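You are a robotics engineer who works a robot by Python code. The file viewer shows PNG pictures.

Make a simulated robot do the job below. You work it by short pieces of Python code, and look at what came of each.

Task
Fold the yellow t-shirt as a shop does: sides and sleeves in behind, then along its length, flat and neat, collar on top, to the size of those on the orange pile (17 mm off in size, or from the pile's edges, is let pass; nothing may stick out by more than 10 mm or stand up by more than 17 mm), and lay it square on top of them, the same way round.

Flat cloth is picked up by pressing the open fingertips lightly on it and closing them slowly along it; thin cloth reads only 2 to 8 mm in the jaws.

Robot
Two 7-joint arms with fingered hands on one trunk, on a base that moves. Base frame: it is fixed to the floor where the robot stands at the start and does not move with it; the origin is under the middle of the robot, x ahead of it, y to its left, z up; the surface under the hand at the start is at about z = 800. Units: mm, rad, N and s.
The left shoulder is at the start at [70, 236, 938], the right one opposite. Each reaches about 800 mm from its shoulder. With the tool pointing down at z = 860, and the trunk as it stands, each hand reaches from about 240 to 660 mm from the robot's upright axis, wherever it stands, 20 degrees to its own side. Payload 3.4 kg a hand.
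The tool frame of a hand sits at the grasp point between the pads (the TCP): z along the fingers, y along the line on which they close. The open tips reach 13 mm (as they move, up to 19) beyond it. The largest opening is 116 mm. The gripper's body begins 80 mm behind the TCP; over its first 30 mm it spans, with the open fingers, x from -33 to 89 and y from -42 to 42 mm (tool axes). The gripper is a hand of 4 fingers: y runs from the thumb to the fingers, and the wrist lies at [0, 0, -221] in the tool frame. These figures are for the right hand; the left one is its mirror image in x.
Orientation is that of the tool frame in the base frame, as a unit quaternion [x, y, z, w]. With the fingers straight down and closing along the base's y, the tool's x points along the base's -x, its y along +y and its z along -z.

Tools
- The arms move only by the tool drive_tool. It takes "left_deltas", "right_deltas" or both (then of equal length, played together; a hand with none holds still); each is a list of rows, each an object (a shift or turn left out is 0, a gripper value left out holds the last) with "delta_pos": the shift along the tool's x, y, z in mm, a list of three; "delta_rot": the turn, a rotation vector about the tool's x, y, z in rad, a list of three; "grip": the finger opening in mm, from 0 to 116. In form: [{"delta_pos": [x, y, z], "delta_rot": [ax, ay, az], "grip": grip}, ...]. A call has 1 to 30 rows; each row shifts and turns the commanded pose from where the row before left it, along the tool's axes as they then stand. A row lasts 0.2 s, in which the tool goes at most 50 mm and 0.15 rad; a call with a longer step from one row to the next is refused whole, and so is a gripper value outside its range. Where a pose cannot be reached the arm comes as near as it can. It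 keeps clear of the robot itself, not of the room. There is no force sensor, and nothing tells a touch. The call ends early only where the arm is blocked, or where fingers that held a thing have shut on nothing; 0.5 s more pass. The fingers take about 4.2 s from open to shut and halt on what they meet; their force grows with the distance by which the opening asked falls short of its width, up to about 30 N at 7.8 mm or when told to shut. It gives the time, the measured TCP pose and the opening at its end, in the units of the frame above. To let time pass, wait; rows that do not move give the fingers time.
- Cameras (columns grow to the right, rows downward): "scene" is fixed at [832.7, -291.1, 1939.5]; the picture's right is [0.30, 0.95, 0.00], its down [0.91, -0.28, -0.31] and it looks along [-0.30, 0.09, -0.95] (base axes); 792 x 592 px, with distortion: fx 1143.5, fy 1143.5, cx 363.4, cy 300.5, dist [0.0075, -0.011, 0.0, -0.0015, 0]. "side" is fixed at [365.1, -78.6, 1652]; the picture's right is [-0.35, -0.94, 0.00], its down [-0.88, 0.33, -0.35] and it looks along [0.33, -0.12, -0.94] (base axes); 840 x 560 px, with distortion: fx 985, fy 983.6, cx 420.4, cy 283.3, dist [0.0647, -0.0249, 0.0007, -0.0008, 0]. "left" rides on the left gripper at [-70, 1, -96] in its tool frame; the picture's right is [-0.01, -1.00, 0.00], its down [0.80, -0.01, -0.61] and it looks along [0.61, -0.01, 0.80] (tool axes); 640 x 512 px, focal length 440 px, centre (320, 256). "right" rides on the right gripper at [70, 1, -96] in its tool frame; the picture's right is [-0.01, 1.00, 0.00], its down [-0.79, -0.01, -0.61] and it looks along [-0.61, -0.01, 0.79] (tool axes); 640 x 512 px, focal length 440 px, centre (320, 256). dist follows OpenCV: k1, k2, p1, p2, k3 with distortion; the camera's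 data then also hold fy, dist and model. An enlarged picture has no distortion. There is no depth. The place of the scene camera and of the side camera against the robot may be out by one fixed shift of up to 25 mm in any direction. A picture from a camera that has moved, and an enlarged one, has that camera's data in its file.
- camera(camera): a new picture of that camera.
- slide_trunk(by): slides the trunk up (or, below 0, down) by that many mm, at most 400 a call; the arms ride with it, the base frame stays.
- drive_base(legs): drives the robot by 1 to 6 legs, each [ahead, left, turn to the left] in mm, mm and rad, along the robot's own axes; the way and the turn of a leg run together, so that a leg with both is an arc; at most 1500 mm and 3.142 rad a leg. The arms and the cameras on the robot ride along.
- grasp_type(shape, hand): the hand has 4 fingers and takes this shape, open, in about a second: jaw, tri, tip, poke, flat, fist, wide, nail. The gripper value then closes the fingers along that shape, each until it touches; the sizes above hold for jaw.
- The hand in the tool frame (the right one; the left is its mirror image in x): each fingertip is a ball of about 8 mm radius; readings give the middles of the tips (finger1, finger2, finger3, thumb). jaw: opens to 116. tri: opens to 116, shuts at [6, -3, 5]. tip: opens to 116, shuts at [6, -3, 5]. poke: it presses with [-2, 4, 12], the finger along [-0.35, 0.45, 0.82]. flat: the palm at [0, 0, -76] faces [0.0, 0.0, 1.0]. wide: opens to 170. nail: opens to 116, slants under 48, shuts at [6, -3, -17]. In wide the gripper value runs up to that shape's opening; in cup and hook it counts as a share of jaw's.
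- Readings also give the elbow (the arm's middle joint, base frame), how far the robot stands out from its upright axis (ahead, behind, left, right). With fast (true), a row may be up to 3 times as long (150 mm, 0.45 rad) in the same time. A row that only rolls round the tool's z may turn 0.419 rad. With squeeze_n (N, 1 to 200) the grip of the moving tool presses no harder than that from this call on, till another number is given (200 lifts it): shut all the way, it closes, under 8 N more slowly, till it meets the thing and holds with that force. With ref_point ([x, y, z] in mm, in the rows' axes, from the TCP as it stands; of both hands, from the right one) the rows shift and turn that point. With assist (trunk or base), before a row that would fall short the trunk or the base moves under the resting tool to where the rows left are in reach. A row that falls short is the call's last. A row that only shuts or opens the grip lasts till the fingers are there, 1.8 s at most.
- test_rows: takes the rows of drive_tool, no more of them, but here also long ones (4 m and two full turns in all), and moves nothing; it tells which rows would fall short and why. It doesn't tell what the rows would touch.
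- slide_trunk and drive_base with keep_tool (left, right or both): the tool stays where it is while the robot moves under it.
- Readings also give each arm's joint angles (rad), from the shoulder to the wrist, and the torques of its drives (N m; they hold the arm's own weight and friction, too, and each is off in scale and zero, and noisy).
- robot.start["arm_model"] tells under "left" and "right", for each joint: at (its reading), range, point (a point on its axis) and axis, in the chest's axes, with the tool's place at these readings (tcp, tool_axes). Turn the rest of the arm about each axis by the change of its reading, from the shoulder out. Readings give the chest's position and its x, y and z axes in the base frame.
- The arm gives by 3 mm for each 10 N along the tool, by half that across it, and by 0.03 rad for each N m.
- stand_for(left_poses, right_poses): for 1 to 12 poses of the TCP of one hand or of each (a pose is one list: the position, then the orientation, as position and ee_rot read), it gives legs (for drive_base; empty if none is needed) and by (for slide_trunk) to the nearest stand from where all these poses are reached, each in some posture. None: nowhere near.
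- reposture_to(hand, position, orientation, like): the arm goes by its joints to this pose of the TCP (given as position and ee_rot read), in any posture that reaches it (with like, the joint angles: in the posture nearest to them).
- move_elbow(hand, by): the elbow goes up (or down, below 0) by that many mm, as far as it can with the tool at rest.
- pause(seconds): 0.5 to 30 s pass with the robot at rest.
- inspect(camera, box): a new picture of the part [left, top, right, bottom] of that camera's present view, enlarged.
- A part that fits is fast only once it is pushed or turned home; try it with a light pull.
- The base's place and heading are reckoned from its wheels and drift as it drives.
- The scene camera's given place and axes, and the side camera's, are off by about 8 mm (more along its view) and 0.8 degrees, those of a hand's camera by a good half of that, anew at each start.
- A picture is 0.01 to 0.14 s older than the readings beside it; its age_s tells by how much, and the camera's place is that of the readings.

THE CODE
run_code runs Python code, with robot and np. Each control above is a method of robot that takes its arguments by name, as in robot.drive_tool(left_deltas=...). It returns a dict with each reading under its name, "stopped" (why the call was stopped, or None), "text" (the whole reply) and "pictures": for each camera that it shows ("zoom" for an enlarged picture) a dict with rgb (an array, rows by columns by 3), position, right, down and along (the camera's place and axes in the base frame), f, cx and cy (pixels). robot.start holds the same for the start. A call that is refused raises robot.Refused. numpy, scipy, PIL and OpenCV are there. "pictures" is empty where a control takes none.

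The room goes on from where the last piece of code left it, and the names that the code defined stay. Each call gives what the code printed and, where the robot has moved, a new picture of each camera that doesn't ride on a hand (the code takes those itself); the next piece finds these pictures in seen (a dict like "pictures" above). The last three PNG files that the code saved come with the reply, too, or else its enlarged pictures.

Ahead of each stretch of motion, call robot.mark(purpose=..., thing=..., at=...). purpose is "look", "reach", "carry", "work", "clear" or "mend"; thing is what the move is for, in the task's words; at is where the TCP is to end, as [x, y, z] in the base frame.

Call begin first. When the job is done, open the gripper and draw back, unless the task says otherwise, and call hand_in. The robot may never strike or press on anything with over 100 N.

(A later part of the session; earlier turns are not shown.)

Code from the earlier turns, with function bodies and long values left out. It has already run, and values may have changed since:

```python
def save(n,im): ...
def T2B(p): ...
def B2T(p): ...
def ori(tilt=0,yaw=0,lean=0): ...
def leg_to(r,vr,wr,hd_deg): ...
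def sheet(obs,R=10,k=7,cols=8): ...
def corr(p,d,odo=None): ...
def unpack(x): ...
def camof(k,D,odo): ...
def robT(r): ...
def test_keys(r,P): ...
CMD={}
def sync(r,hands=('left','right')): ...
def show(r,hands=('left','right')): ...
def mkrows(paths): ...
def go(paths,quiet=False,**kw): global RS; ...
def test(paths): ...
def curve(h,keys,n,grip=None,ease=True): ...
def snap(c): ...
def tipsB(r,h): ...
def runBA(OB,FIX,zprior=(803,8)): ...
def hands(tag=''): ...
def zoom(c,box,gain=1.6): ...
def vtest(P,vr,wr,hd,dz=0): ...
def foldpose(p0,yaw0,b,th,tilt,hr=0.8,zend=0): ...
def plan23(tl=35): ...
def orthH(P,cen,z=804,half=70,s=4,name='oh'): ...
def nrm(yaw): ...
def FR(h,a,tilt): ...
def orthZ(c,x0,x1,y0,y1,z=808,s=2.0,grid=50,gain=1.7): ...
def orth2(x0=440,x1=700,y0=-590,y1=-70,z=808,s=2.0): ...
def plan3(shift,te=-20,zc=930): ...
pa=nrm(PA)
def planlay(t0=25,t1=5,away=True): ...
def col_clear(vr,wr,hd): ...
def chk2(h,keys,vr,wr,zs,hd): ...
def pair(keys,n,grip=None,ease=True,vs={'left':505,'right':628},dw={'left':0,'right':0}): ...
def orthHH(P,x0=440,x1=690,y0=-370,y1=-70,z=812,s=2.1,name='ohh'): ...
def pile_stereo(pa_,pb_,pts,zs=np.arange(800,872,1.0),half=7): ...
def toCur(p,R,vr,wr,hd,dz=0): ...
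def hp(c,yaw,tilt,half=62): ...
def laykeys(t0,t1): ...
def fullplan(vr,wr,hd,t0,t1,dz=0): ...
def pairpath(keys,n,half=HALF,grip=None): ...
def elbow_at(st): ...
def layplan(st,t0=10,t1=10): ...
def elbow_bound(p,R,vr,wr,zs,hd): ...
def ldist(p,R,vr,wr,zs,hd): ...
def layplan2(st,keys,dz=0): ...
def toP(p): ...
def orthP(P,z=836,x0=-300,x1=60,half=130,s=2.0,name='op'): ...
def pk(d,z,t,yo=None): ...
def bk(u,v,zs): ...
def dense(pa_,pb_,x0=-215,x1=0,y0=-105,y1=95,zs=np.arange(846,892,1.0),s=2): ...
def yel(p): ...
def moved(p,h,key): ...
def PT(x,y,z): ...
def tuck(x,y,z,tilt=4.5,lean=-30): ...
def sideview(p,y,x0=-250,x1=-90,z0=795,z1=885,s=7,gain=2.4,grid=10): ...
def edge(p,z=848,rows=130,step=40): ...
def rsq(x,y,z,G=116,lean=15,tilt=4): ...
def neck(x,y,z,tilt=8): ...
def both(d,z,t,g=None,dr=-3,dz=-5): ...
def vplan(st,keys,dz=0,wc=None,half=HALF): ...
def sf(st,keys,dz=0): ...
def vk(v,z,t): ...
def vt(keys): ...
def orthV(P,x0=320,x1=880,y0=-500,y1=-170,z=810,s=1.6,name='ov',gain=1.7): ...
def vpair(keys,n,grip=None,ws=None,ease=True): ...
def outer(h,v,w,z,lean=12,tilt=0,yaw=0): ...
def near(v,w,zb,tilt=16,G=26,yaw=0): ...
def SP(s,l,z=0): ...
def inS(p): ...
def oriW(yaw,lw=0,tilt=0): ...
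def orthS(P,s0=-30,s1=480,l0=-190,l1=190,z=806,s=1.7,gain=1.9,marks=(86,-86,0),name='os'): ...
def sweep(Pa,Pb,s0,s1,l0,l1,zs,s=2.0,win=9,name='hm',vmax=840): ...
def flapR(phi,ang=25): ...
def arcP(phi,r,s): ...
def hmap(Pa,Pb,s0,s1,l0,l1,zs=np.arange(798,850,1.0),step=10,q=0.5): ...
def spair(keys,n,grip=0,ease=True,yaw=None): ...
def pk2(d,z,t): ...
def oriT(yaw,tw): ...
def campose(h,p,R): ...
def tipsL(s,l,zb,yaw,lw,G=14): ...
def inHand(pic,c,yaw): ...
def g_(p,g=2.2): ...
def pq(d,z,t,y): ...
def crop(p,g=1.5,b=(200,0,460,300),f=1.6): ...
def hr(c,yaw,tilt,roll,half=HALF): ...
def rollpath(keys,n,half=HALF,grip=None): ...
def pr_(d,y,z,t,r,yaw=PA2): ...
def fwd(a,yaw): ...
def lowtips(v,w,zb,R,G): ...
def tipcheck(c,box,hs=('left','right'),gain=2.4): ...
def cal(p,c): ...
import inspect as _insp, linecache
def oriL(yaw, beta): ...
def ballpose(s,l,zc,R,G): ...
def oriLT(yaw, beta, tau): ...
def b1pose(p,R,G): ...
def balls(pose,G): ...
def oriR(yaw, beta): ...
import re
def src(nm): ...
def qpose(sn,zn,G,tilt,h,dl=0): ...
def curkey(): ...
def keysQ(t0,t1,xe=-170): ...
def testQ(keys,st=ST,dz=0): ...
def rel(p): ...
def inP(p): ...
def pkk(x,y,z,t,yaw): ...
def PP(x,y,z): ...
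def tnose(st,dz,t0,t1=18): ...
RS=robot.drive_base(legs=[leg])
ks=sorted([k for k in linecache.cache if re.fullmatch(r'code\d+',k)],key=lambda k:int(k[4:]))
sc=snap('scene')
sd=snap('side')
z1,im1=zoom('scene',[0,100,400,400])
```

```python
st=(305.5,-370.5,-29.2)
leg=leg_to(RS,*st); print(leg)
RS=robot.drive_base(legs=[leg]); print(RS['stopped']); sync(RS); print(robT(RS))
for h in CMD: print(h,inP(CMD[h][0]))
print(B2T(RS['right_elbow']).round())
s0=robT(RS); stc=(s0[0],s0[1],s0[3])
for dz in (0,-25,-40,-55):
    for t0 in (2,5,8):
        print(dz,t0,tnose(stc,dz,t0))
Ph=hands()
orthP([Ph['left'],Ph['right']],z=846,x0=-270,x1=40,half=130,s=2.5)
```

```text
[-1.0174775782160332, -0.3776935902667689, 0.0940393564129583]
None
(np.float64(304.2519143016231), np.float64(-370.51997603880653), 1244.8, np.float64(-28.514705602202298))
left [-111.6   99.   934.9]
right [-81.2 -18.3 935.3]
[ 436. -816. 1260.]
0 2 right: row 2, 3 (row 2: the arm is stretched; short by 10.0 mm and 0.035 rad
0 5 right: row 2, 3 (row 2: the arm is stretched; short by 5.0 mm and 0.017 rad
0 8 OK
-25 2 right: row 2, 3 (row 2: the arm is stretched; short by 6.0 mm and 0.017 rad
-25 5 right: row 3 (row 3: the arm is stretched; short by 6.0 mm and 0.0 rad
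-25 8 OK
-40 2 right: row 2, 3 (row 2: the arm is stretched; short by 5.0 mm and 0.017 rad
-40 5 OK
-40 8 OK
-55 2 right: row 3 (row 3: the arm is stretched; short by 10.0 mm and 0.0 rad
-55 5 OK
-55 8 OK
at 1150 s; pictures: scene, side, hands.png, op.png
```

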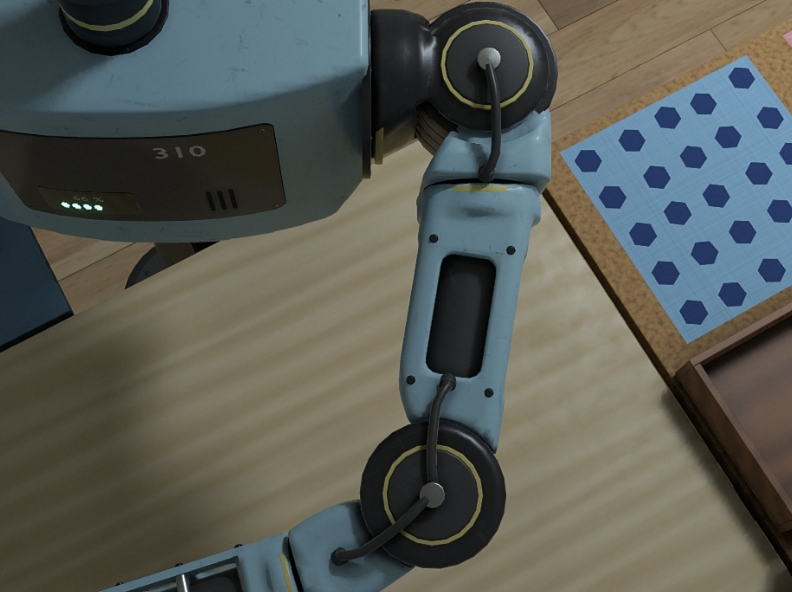

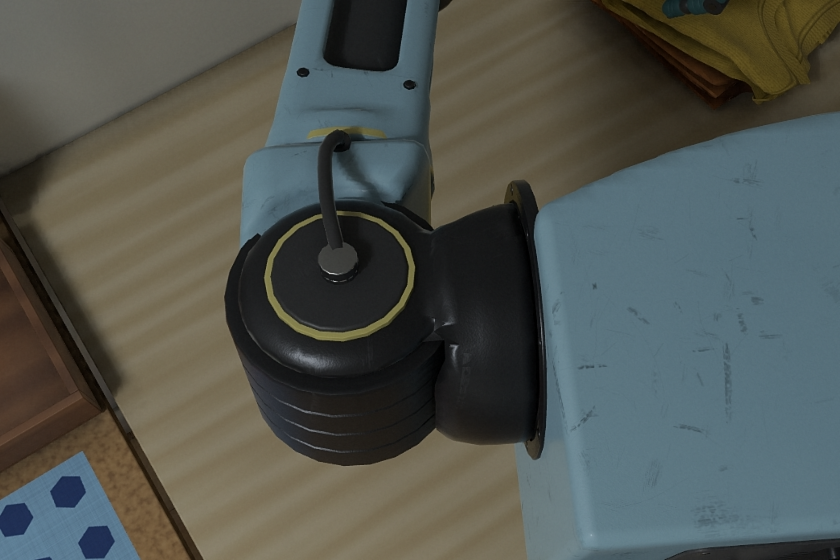

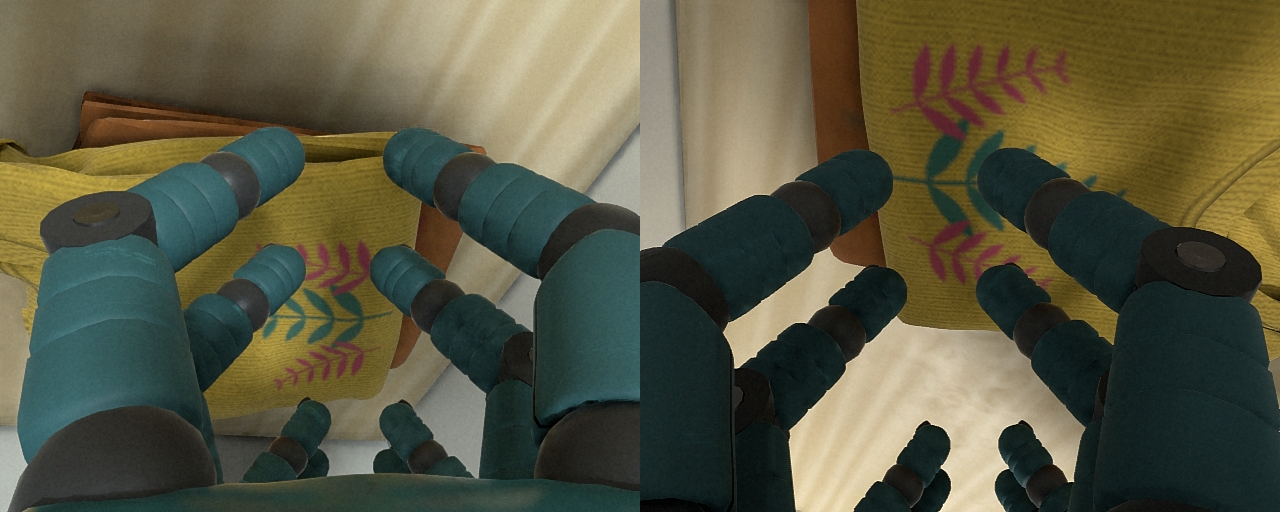

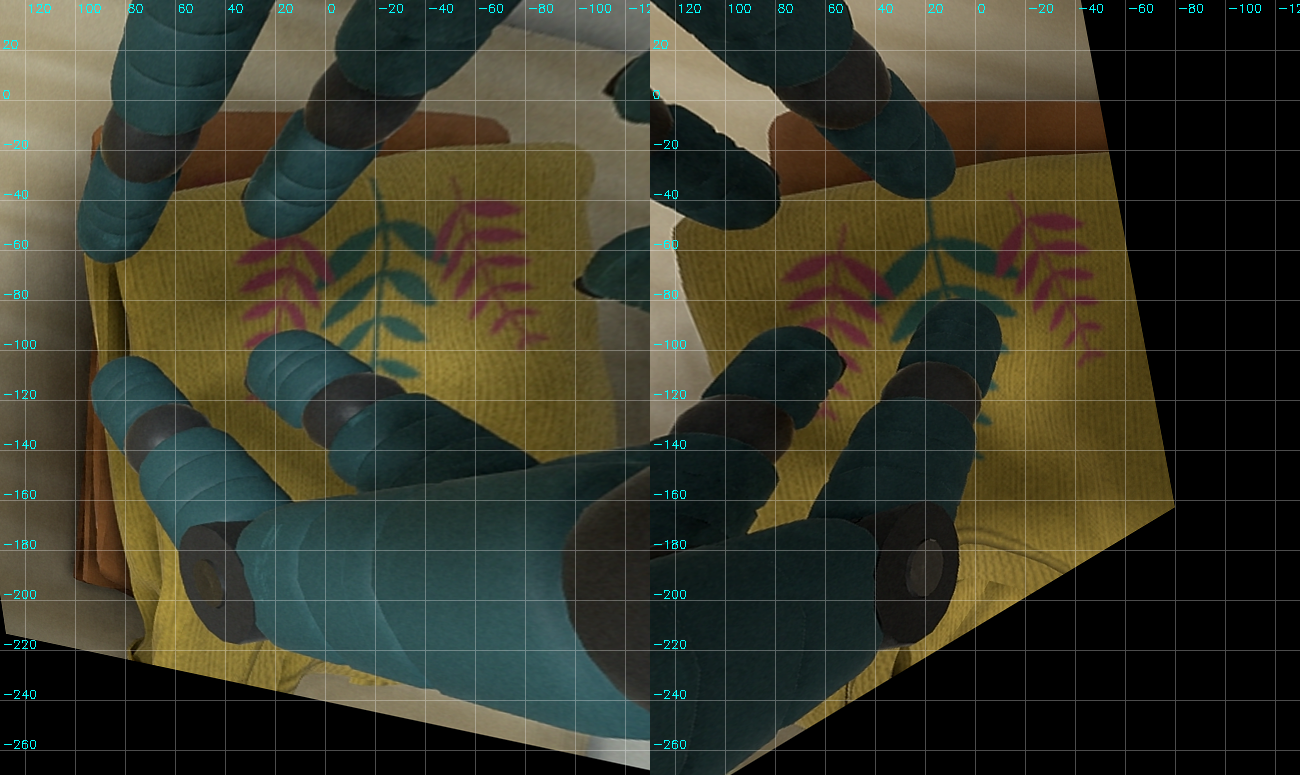

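```python
A,B=toP(Ph['left']),toP(Ph['right'])
print(A['position'].round(),B['position'].round())
pts=[(x,y) for y in (50,20,0,-20,-40) for x in (-45,-60,-75)]
print(pile_stereo(A,B,pts,zs=np.arange(835,880,1.0)))
z1,im1=zoom('right',[130,0,400,216],gain=2.2); save('z1',im1)
z2,im2=zoom('left',[40,60,340,300],gain=1.8); save('z2',im2)
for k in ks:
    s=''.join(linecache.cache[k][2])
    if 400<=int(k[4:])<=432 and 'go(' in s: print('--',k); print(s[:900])
```

```text
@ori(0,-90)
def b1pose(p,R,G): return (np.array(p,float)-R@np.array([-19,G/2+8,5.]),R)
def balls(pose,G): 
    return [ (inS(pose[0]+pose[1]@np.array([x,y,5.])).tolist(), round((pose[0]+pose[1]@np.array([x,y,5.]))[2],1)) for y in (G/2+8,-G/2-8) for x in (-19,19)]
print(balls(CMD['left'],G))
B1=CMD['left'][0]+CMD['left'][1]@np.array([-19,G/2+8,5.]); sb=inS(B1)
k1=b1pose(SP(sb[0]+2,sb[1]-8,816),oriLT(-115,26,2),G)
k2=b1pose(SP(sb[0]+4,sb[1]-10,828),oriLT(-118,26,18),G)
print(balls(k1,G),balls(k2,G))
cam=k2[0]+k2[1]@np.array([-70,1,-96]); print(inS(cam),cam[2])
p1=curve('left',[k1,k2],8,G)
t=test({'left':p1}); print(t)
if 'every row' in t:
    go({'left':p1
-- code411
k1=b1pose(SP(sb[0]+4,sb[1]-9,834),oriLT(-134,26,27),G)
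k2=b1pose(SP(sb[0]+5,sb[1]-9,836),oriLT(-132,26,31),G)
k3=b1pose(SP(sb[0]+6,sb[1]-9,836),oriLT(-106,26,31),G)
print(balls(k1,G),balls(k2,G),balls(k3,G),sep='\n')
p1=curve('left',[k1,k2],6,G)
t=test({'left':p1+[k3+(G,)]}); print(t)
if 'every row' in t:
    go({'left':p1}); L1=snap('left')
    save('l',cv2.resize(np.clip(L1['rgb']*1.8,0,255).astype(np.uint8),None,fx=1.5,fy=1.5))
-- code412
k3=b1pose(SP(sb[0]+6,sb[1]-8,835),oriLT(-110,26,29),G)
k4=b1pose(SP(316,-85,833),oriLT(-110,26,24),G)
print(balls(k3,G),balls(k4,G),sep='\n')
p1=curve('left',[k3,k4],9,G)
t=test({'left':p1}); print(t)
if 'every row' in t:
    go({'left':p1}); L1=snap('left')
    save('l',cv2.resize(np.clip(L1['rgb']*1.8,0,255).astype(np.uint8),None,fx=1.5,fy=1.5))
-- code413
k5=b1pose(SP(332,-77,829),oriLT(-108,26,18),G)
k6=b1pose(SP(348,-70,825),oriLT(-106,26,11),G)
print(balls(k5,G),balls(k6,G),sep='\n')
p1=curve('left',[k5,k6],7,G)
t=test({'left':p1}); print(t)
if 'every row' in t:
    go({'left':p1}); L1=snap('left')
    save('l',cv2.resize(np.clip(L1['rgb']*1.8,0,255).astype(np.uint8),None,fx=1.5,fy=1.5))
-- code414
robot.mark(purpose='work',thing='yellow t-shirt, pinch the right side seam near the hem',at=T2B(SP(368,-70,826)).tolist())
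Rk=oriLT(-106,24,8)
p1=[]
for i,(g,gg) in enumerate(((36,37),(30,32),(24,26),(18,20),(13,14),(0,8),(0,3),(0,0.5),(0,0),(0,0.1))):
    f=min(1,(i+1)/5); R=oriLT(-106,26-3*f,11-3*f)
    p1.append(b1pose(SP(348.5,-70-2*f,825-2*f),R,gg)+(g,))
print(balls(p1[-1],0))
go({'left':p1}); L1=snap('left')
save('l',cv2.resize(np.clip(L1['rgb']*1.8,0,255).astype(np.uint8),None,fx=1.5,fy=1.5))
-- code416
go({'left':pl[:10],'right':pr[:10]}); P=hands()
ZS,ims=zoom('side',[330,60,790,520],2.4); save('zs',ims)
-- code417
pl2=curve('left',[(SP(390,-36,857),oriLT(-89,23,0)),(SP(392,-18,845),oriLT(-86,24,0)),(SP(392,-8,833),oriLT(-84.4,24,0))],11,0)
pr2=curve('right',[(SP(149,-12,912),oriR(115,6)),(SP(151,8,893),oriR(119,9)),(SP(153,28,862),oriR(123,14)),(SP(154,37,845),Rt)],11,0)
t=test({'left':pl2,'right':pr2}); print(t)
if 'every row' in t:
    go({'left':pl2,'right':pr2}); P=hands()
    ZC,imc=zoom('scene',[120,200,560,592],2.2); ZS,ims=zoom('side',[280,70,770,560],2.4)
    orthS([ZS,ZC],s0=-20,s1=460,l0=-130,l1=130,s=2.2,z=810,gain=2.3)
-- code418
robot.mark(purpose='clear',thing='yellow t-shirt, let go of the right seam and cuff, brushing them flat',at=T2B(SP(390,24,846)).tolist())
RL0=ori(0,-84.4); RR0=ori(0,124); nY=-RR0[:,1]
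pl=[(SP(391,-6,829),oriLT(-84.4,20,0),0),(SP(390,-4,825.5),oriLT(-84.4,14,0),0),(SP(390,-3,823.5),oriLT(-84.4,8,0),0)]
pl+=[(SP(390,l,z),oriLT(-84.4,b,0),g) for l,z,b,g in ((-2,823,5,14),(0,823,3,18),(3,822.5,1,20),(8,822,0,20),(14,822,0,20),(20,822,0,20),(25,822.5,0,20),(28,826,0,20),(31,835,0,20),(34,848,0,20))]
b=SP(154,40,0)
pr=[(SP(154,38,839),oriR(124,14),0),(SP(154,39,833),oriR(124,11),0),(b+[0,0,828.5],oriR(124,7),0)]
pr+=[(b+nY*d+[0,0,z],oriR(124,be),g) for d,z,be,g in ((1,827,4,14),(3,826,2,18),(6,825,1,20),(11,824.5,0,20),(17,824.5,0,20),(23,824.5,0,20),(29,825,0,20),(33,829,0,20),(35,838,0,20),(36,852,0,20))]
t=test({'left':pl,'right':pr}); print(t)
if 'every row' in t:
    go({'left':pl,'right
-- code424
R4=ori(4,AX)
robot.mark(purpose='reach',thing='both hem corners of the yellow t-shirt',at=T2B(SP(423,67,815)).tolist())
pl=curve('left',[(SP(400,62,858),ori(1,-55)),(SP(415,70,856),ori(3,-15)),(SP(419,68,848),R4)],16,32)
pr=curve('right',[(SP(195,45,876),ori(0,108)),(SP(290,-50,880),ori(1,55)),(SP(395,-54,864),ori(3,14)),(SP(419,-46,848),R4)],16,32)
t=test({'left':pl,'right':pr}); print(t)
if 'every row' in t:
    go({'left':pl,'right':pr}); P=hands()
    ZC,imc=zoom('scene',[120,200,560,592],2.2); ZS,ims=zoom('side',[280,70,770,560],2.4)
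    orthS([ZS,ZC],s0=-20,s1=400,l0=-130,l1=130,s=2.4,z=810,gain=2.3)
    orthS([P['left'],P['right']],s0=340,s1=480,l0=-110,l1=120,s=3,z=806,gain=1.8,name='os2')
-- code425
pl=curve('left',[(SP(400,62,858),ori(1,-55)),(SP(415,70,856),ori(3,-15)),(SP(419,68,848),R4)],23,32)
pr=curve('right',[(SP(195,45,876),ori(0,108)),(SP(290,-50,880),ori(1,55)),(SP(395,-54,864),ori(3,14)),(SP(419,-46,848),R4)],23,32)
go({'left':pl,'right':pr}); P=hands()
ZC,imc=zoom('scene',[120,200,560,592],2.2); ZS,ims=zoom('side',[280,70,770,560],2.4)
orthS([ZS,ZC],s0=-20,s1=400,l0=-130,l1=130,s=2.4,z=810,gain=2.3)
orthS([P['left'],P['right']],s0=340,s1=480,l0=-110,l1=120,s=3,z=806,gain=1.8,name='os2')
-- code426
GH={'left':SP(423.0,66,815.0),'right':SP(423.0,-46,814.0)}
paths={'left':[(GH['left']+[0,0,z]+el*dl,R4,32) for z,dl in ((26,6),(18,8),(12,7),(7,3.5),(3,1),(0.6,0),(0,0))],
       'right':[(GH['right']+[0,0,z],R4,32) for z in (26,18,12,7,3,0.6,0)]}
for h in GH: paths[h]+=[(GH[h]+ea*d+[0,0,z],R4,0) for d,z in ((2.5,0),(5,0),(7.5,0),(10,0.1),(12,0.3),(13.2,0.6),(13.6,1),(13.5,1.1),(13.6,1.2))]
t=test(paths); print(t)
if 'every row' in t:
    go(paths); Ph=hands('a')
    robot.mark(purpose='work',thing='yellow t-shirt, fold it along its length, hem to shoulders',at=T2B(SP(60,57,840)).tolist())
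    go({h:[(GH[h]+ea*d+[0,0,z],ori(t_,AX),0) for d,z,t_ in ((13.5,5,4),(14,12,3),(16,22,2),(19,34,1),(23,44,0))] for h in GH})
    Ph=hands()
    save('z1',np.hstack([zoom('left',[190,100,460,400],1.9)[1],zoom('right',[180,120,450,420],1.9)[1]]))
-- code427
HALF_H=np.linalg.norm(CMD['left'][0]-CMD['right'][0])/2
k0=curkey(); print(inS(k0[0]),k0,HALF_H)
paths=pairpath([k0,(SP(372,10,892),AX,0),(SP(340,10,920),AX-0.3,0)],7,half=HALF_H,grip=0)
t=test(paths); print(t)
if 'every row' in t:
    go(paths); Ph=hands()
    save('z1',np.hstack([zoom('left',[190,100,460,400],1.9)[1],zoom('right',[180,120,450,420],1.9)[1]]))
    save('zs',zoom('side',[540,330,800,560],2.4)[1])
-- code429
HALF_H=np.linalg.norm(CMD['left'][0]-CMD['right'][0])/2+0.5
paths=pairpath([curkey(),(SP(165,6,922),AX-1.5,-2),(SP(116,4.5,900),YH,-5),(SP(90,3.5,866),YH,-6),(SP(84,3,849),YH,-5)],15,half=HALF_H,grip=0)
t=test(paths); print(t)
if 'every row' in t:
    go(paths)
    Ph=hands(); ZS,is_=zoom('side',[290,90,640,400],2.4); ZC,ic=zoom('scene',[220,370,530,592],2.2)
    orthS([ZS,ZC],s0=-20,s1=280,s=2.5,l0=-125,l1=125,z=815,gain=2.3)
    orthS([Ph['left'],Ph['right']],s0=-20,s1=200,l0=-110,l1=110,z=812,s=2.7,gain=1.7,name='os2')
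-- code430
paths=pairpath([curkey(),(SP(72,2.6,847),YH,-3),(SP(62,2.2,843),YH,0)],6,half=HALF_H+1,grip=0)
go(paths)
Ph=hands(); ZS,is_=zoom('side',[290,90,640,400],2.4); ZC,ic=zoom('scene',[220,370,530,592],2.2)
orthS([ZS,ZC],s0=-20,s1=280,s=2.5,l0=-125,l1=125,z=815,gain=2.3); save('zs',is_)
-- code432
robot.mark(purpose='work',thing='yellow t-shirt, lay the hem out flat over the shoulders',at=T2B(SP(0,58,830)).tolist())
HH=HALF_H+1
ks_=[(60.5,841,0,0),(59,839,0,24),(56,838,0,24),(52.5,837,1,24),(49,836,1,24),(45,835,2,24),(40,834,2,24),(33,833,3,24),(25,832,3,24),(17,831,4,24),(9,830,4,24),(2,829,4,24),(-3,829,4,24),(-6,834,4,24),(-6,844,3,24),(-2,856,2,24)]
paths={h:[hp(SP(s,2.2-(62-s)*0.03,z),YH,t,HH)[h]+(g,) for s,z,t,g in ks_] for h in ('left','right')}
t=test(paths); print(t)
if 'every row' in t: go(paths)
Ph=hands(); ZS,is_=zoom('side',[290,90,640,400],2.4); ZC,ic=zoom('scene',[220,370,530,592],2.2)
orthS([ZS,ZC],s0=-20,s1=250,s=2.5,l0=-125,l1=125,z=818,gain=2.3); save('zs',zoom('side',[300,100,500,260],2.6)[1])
at 1150 s; pictures: z1.png, z2.png
```

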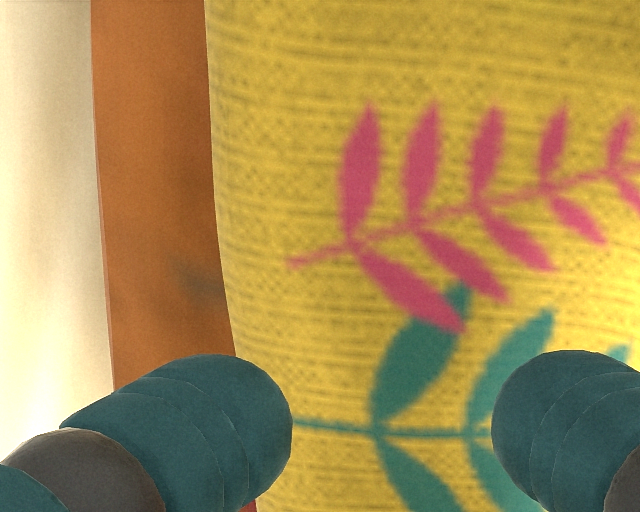

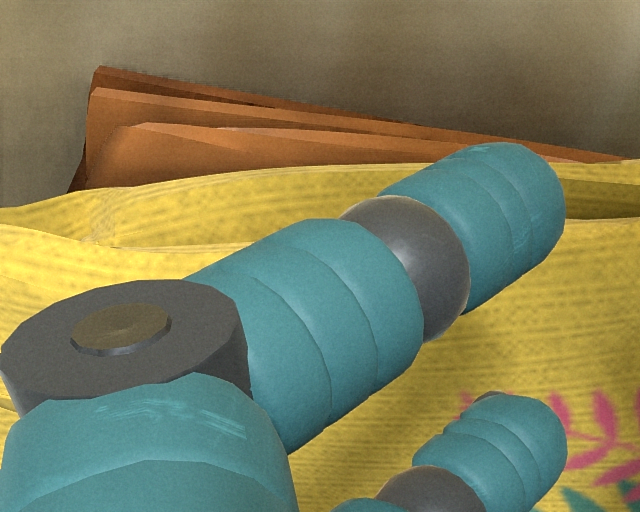

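```python
print(pile_stereo(A,B,pts,zs=np.arange(835,880,1.0)))
for t in (6,9,12):
    K={'left':[(PP(-80,66,905),ori(t,20)),(PP(-72,56,880),ori(t,19)),(PP(-72,56,860),ori(t,19)),(PP(-50,54,860),ori(t,17)),(PP(-30,52,860),ori(t,14))],
       'right':[(PP(-60,-45,905),ori(t,20)),(PP(-56,-54,880),ori(t,19)),(PP(-56,-54,860),ori(t,19)),(PP(-42,-56,860),ori(t,17)),(PP(-26,-58,860),ori(t,14))]}
    print(t,test({h:[k+(0,) for k in K[h]] for h in K})[:400])
print(np.degrees(np.arctan2(pa[1],pa[0])),curkey())
```

```text
[(-45, 50, 858.0, 0.43), (-60, 50, 853.0, 0.28), (-75, 50, 873.0, 0.72), (-45, 20, 860.0, 0.62), (-60, 20, 840.0, 0.38), (-75, 20, 870.0, 0.87), (-45, 0, 863.0, 0.6), (-60, 0, 871.0, 0.74), (-75, 0, 870.0, 0.58), (-45, -20, 869.0, 0.44), (-60, -20, 868.0, 0.78), (-75, -20, 866.0, 0.74), (-45, -40, 865.0, 0.6), (-60, -40, 865.0, 0.79), (-75, -40, 866.0, 0.71)]
6 right hand would fall short: row 5 (row 5: the arm is stretched; short by 19.0 mm and 0.052 rad; the last pose is in reach with the trunk moved by -100.0 mm; with assist the robot looks for a place from which the rows are in reach)
9 right hand would fall short: row 5 (row 5: the arm is stretched; short by 9.0 mm and 0.017 rad; the last pose is in reach with the trunk moved by -50.0 mm; with assist the robot looks for a place from which the rows are in reach)
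12 every row is in reach
13.2 (array([ 736.908, -691.251,  935.1  ]), np.float64(27.711430557643766), np.float64(11.66830530842444))
at 1150 s; pictures: scene, side
```

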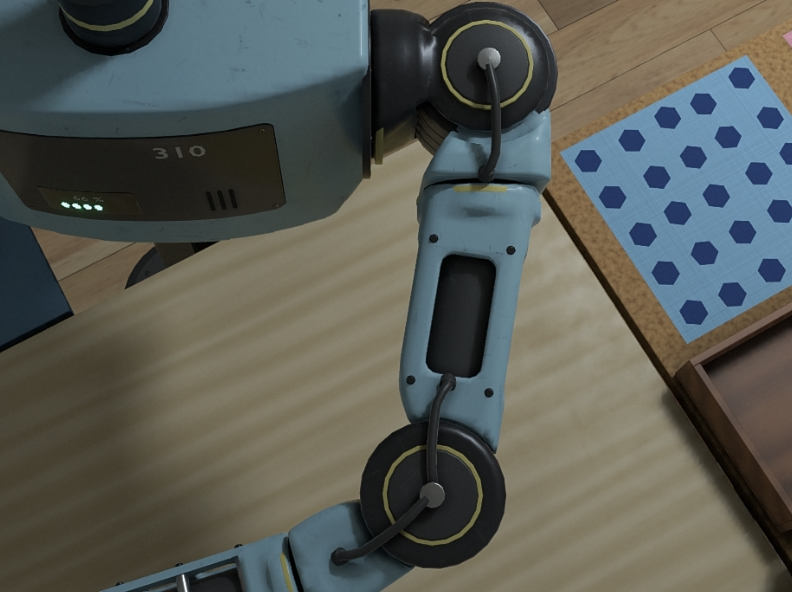

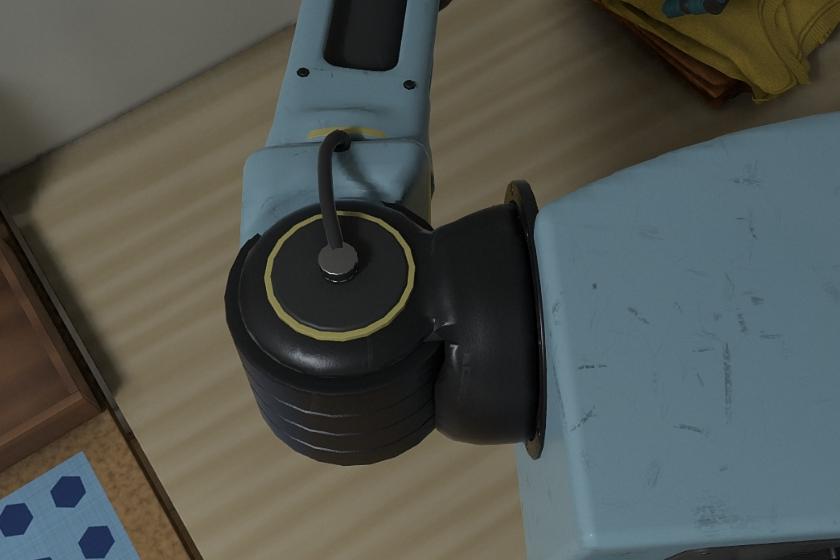

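```python
robot.mark(purpose='reach',thing='the yellow t-shirt, just behind its fold',at=T2B(PP(-74,56,890)).tolist())
paths={'left':curve('left',[(PP(-82,66,912),ori(12,20)),(PP(-74,56,893),ori(12,19))],8,0),
       'right':curve('right',[(PP(-62,-47,912),ori(12,20)),(PP(-57,-54,893),ori(12,19))],8,0)}
t=test(paths); print(t)
if 'every row' in t:
    go(paths); Ph=hands(); P0=Ph
    orthP([Ph['left'],Ph['right']],z=852,x0=-200,x1=40,half=130,s=2.5)
    Z0,im=zoom('side',[560,0,840,160]); save('zs',im)
```

```text
every row is in reach
left t 1152.6 pos [ 754.9 -671.3  892.9] err [-0.3 -0.5 -0.1] rot [ 0.002 -0.004  0.001] gap 0.0
    tips [[-18.7, 7.4, 3.1], [19.4, 5.3, 5.1], [19.6, -7.0, 4.5], [-18.6, -5.7, 5.4]] q [1.33, -0.21, -1.68, 0.78, -1.91, 1.42, 1.89] tq [14.48, -1.79, 4.04, 0.28, -0.32, 0.2, -0.04]
right t 1152.6 pos [ 796.9 -774.8  892.9] err [ 0.1 -0.7 -0.1] rot [-0.002 -0.001  0.003] gap 0.0
    tips [[19.1, 7.1, 5.7], [-18.9, 7.0, 3.8], [-19.7, -6.6, 4.6], [18.5, -6.3, 5.5]] q [1.52, 0.3, -2.0, 0.93, -1.27, 0.98, -0.27] tq [13.94, -0.18, 4.79, -1.42, -0.05, -0.26, 0.05]
at 1153 s; pictures: scene, side, hands.png, op.png, zs.png
```

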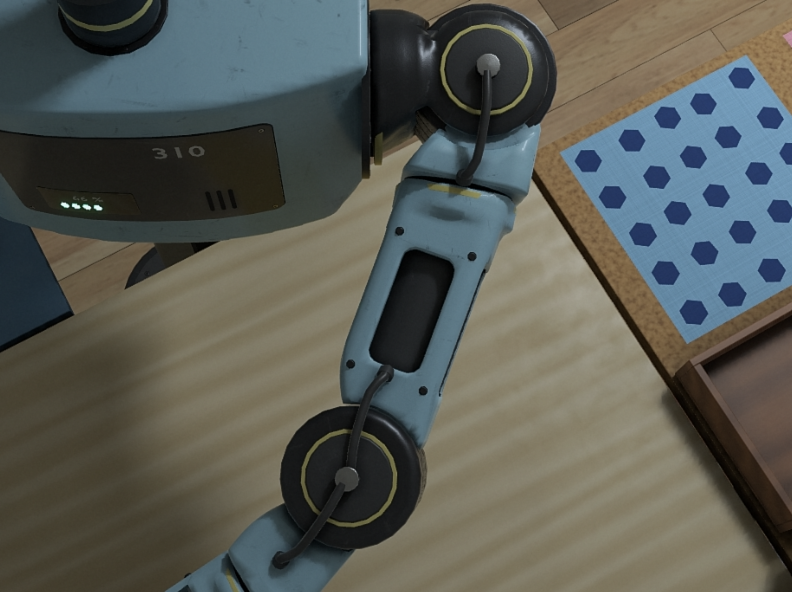

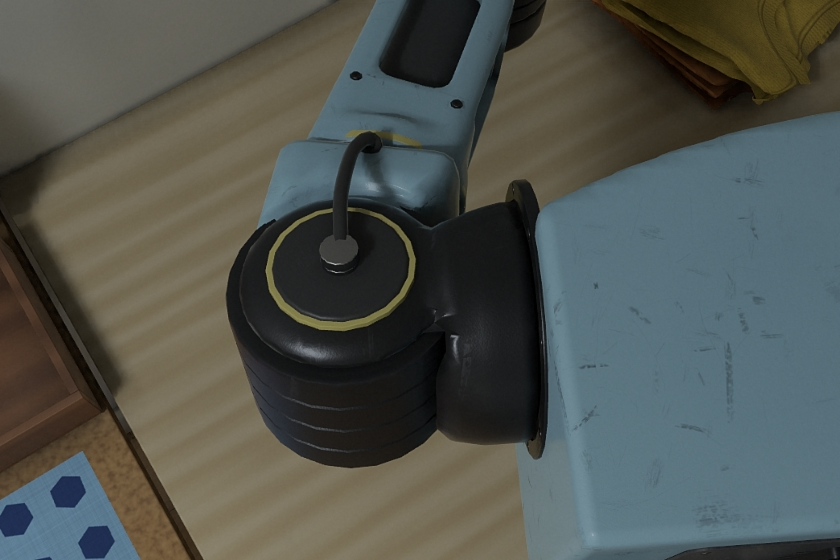

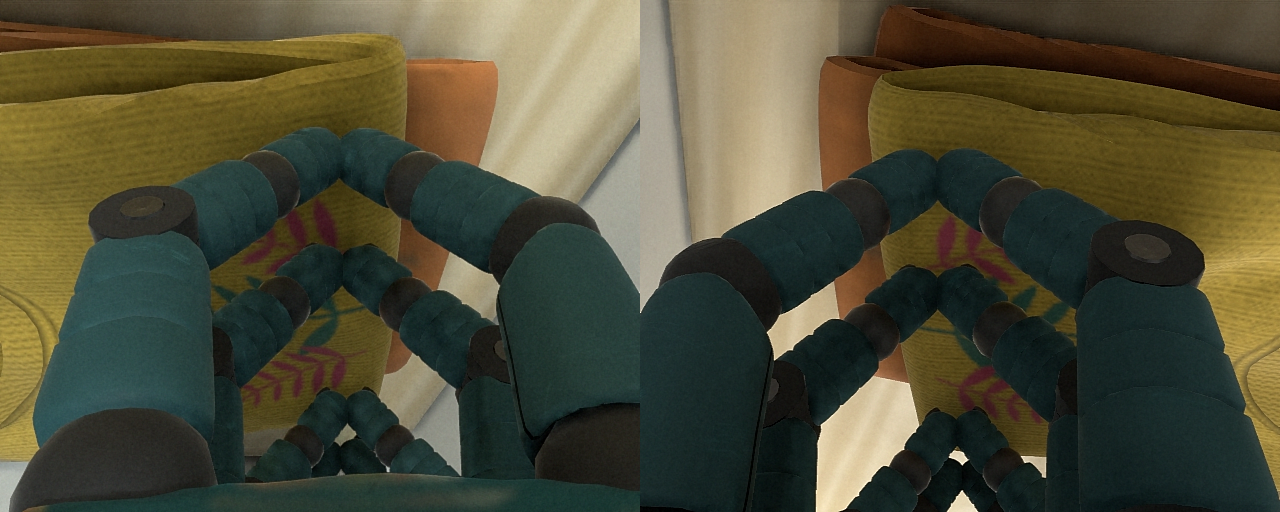

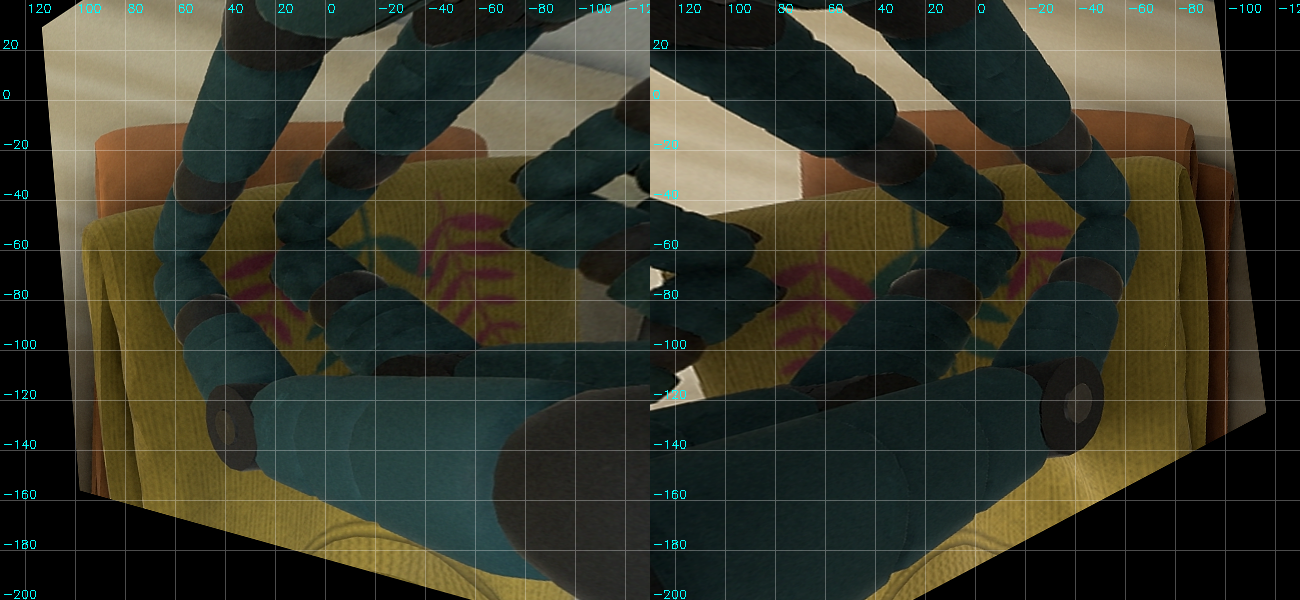

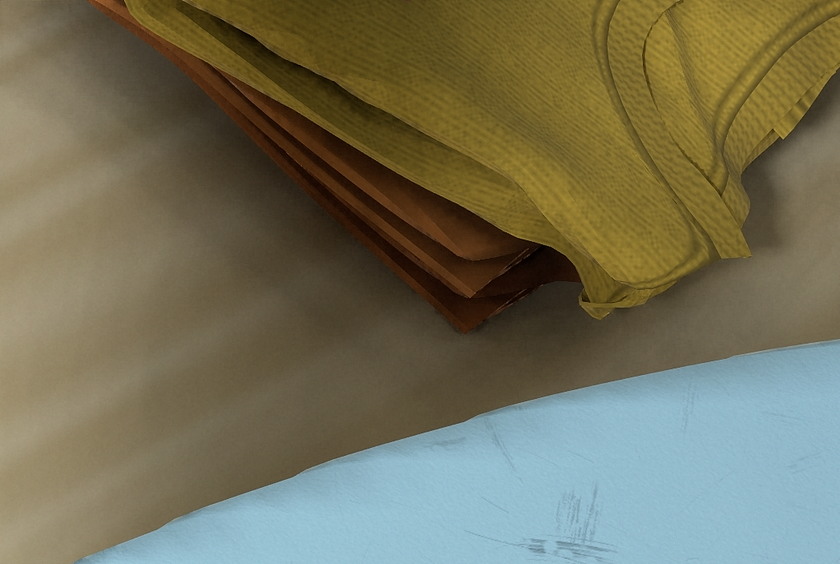

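```python
robot.mark(purpose='work',thing='yellow t-shirt, press it lightly behind the fold to slide it square on the pile',at=T2B(PP(-74,56,864)).tolist())
R19=ori(12,19)
paths={'left':[(PP(-74,56,z),R19,0) for z in (886,879,873,869,866,865)],'right':[(PP(-57,-54,z),R19,0) for z in (886,879,873,869,866,865)]}
go(paths); Ph=hands()
Z1,im=zoom('side',[560,0,840,160]); save('zs',im)
```

```text
left t 1154.6 pos [ 754.3 -670.9  866. ] err [-0.9 -0.   1. ] rot [ 0.002 -0.004  0.001] gap 0.0
    tips [[-19.2, 6.1, 3.6], [18.5, 3.7, 4.1], [19.0, -4.2, 3.3], [-17.9, -2.6, 2.8]] q [1.27, -0.25, -1.71, 0.69, -1.93, 1.36, 1.86] tq [12.29, -2.05, 3.4, 0.45, -0.04, 0.05, -0.12]
right t 1154.6 pos [ 796.8 -774.1  865.8] err [-0.1 -0.   0.8] rot [-0.002 -0.001  0.005] gap 0.0
    tips [[19.7, 5.0, 3.9], [-18.8, 3.3, 3.4], [-19.2, -5.3, 3.8], [19.0, -4.8, 2.9]] q [1.46, 0.26, -2.0, 0.85, -1.28, 0.95, -0.3] tq [13.21, -0.25, 4.07, -1.28, 0.02, -0.32, 0.05]
at 1155 s; pictures: scene, side, hands.png, zs.png
```

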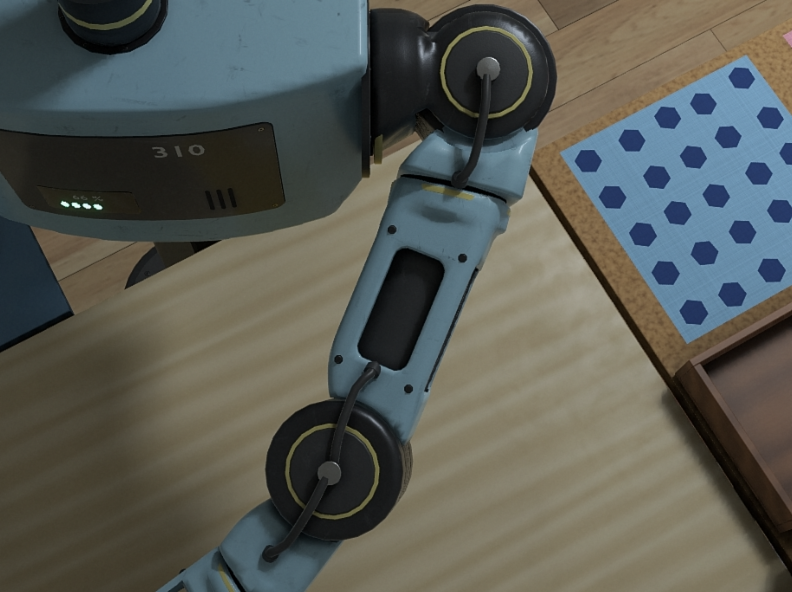

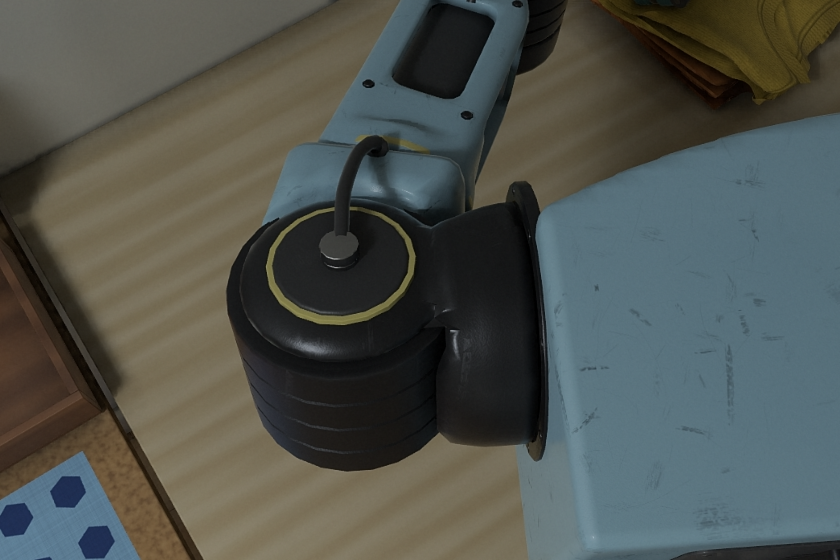

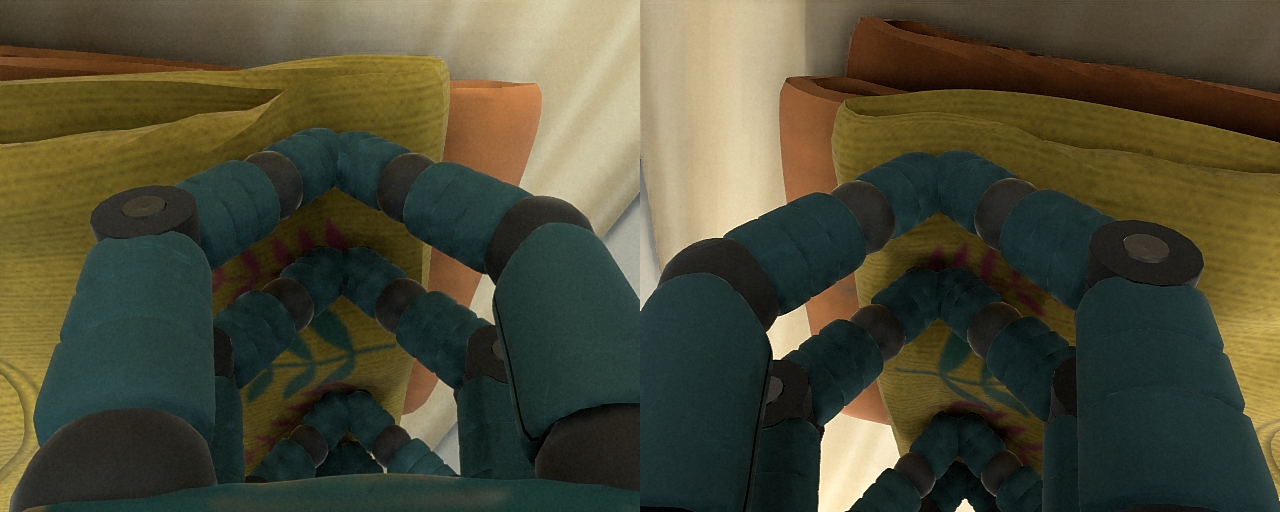

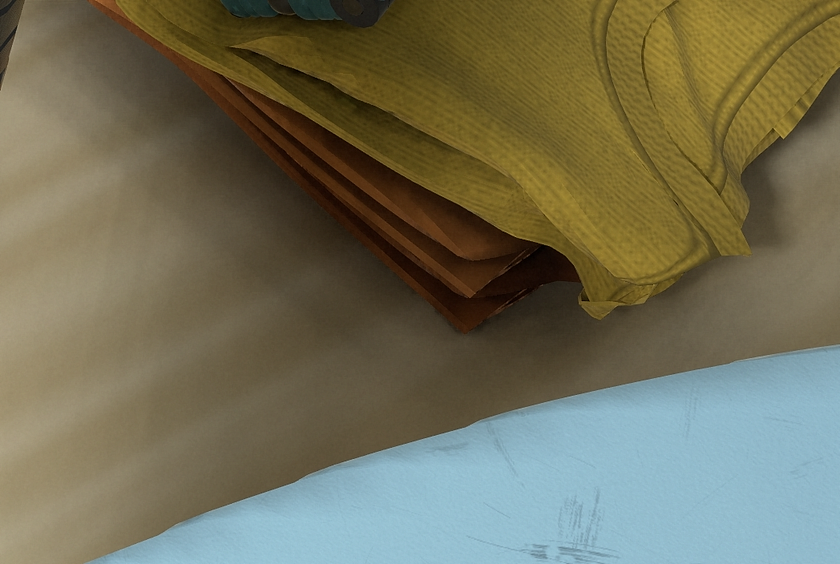

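```python
robot.mark(purpose='work',thing='yellow t-shirt, slide it square on the pile',at=T2B(PP(-33,52,864)).tolist())
def slidekeys(f,z=864.5):
    return {'left':(PP(-74+40*f,56-3*f,z),ori(12,19-4.5*f),0),'right':(PP(-57+29*f,-54-4*f,z),ori(12,19-4.5*f),0)}
fs=[0.02,0.07,0.13,0.19,0.25,0.28]
go({h:[slidekeys(f)[h] for f in fs] for h in ('left','right')}); Ph=hands()
Z2,im=zoom('side',[560,0,840,160]); save('zs',im)
```

```text
left t 1156.2 pos [ 764.8 -669.3  865.4] err [-1.5 -0.1  0.9] rot [-0.003  0.001 -0.001] gap 0.0
    tips [[-19.2, 6.1, 3.6], [18.5, 3.7, 4.1], [19.0, -4.2, 3.3], [-17.9, -2.6, 2.8]] q [1.27, -0.25, -1.7, 0.66, -1.92, 1.35, 1.8] tq [13.64, -1.55, 2.94, -0.59, -0.61, 0.11, -0.06]
right t 1156.2 pos [ 804.2 -773.6  865. ] err [-0.8 -0.2  0.5] rot [0.005 0.001 0.001] gap 0.0
    tips [[19.7, 5.0, 3.9], [-18.8, 3.3, 3.4], [-19.2, -5.3, 3.8], [19.0, -4.8, 2.9]] q [1.44, 0.22, -1.99, 0.76, -1.26, 0.97, -0.32] tq [13.01, -1.21, 4.1, -1.76, -0.01, -0.5, 0.03]
at 1158 s; pictures: scene, side, hands.png, zs.png
```

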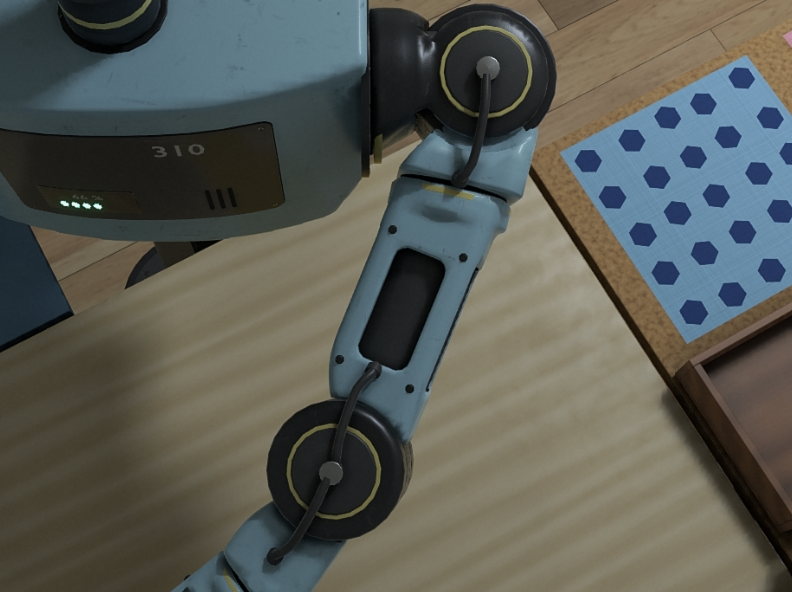

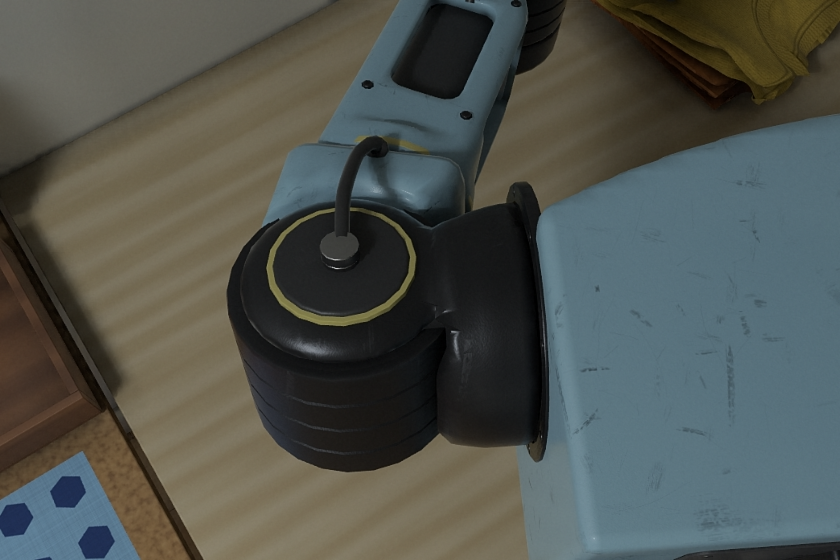

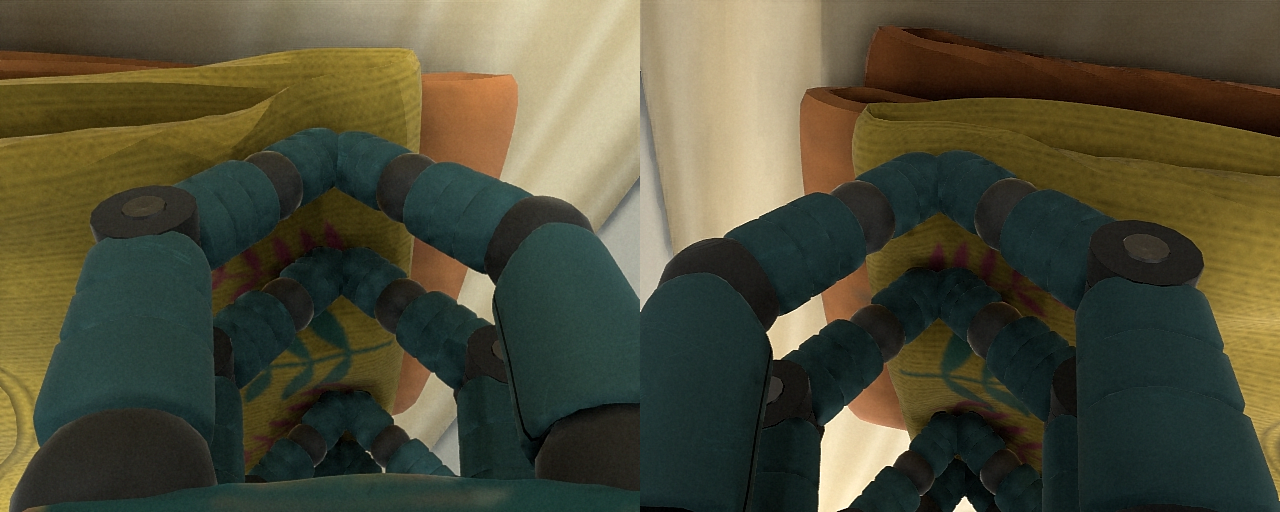

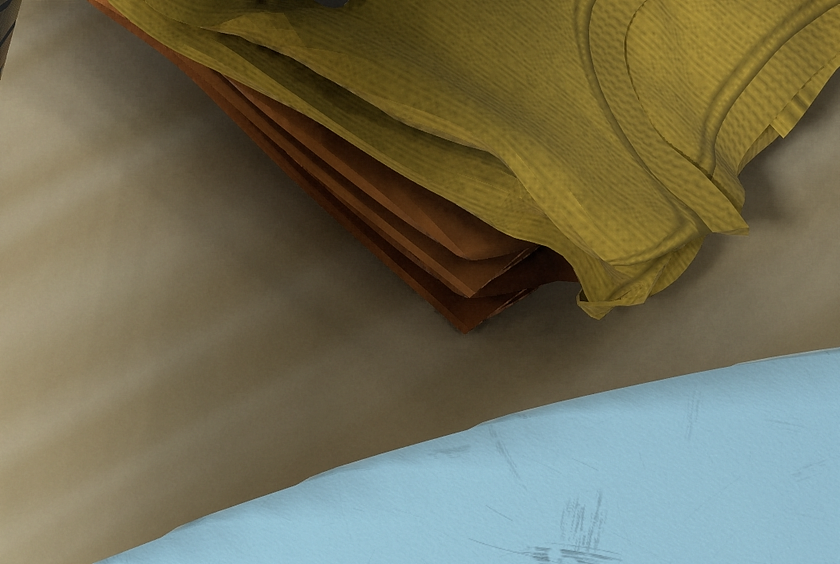

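```python
go({h:[slidekeys(0.28,z)[h] for z in (863,861.5,860,859.5)] for h in ('left','right')})
go({h:[slidekeys(f,859.5)[h] for f in (0.30,0.34,0.39,0.43,0.45)] for h in ('left','right')}); Ph=hands()
Z3,im=zoom('side',[560,0,840,160]); save('zs',im)
```

```text
left t 1161.5 pos [ 764.5 -669.1  863.1] err [-1.8  0.   3.6] rot [-0.002 -0.    -0.002] gap 0.0
    tips [[-19.2, 6.1, 3.6], [18.5, 3.7, 4.1], [19.0, -4.2, 3.3], [-17.9, -2.6, 2.8]] q [1.26, -0.26, -1.7, 0.63, -1.92, 1.34, 1.78] tq [11.03, -0.99, 1.9, -1.26, -0.47, 0.08, 0.01]
right t 1161.5 pos [ 804.1 -773.4  862.9] err [-0.9 -0.1  3.4] rot [ 0.007 -0.     0.   ] gap 0.0
    tips [[19.7, 5.0, 3.9], [-18.8, 3.3, 3.4], [-19.2, -5.3, 3.8], [19.0, -4.8, 2.9]] q [1.42, 0.2, -1.98, 0.74, -1.25, 0.97, -0.34] tq [10.77, -1.31, 3.22, -1.03, -0.01, -0.63, 0.08]
left t 1163.1 pos [ 769.7 -668.3  863. ] err [-3.3 -0.2  3.5] rot [0.001 0.001 0.002] gap 0.0
    tips [[-19.2, 6.1, 3.6], [18.5, 3.7, 4.1], [19.0, -4.2, 3.3], [-17.9, -2.6, 2.8]] q [1.26, -0.27, -1.7, 0.6, -1.91, 1.33, 1.75] tq [11.86, -0.53, 2.02, -2.17, -1.15, -0.02, -0.05]
right t 1163.1 pos [ 807.8 -773.1  862.9] err [-2.1 -0.3  3.4] rot [ 0.004 -0.001 -0.   ] gap 0.0
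    tips [[19.7, 5.0, 3.9], [-18.8, 3.3, 3.4], [-19.2, -5.3, 3.8], [19.0, -4.8, 2.9]] q [1.41, 0.18, -1.98, 0.69, -1.25, 0.98, -0.34] tq [11.24, -1.98, 3.26, -1.03, 0.02, -0.93, 0.09]
at 1165 s; pictures: scene, side, hands.png, zs.png
```

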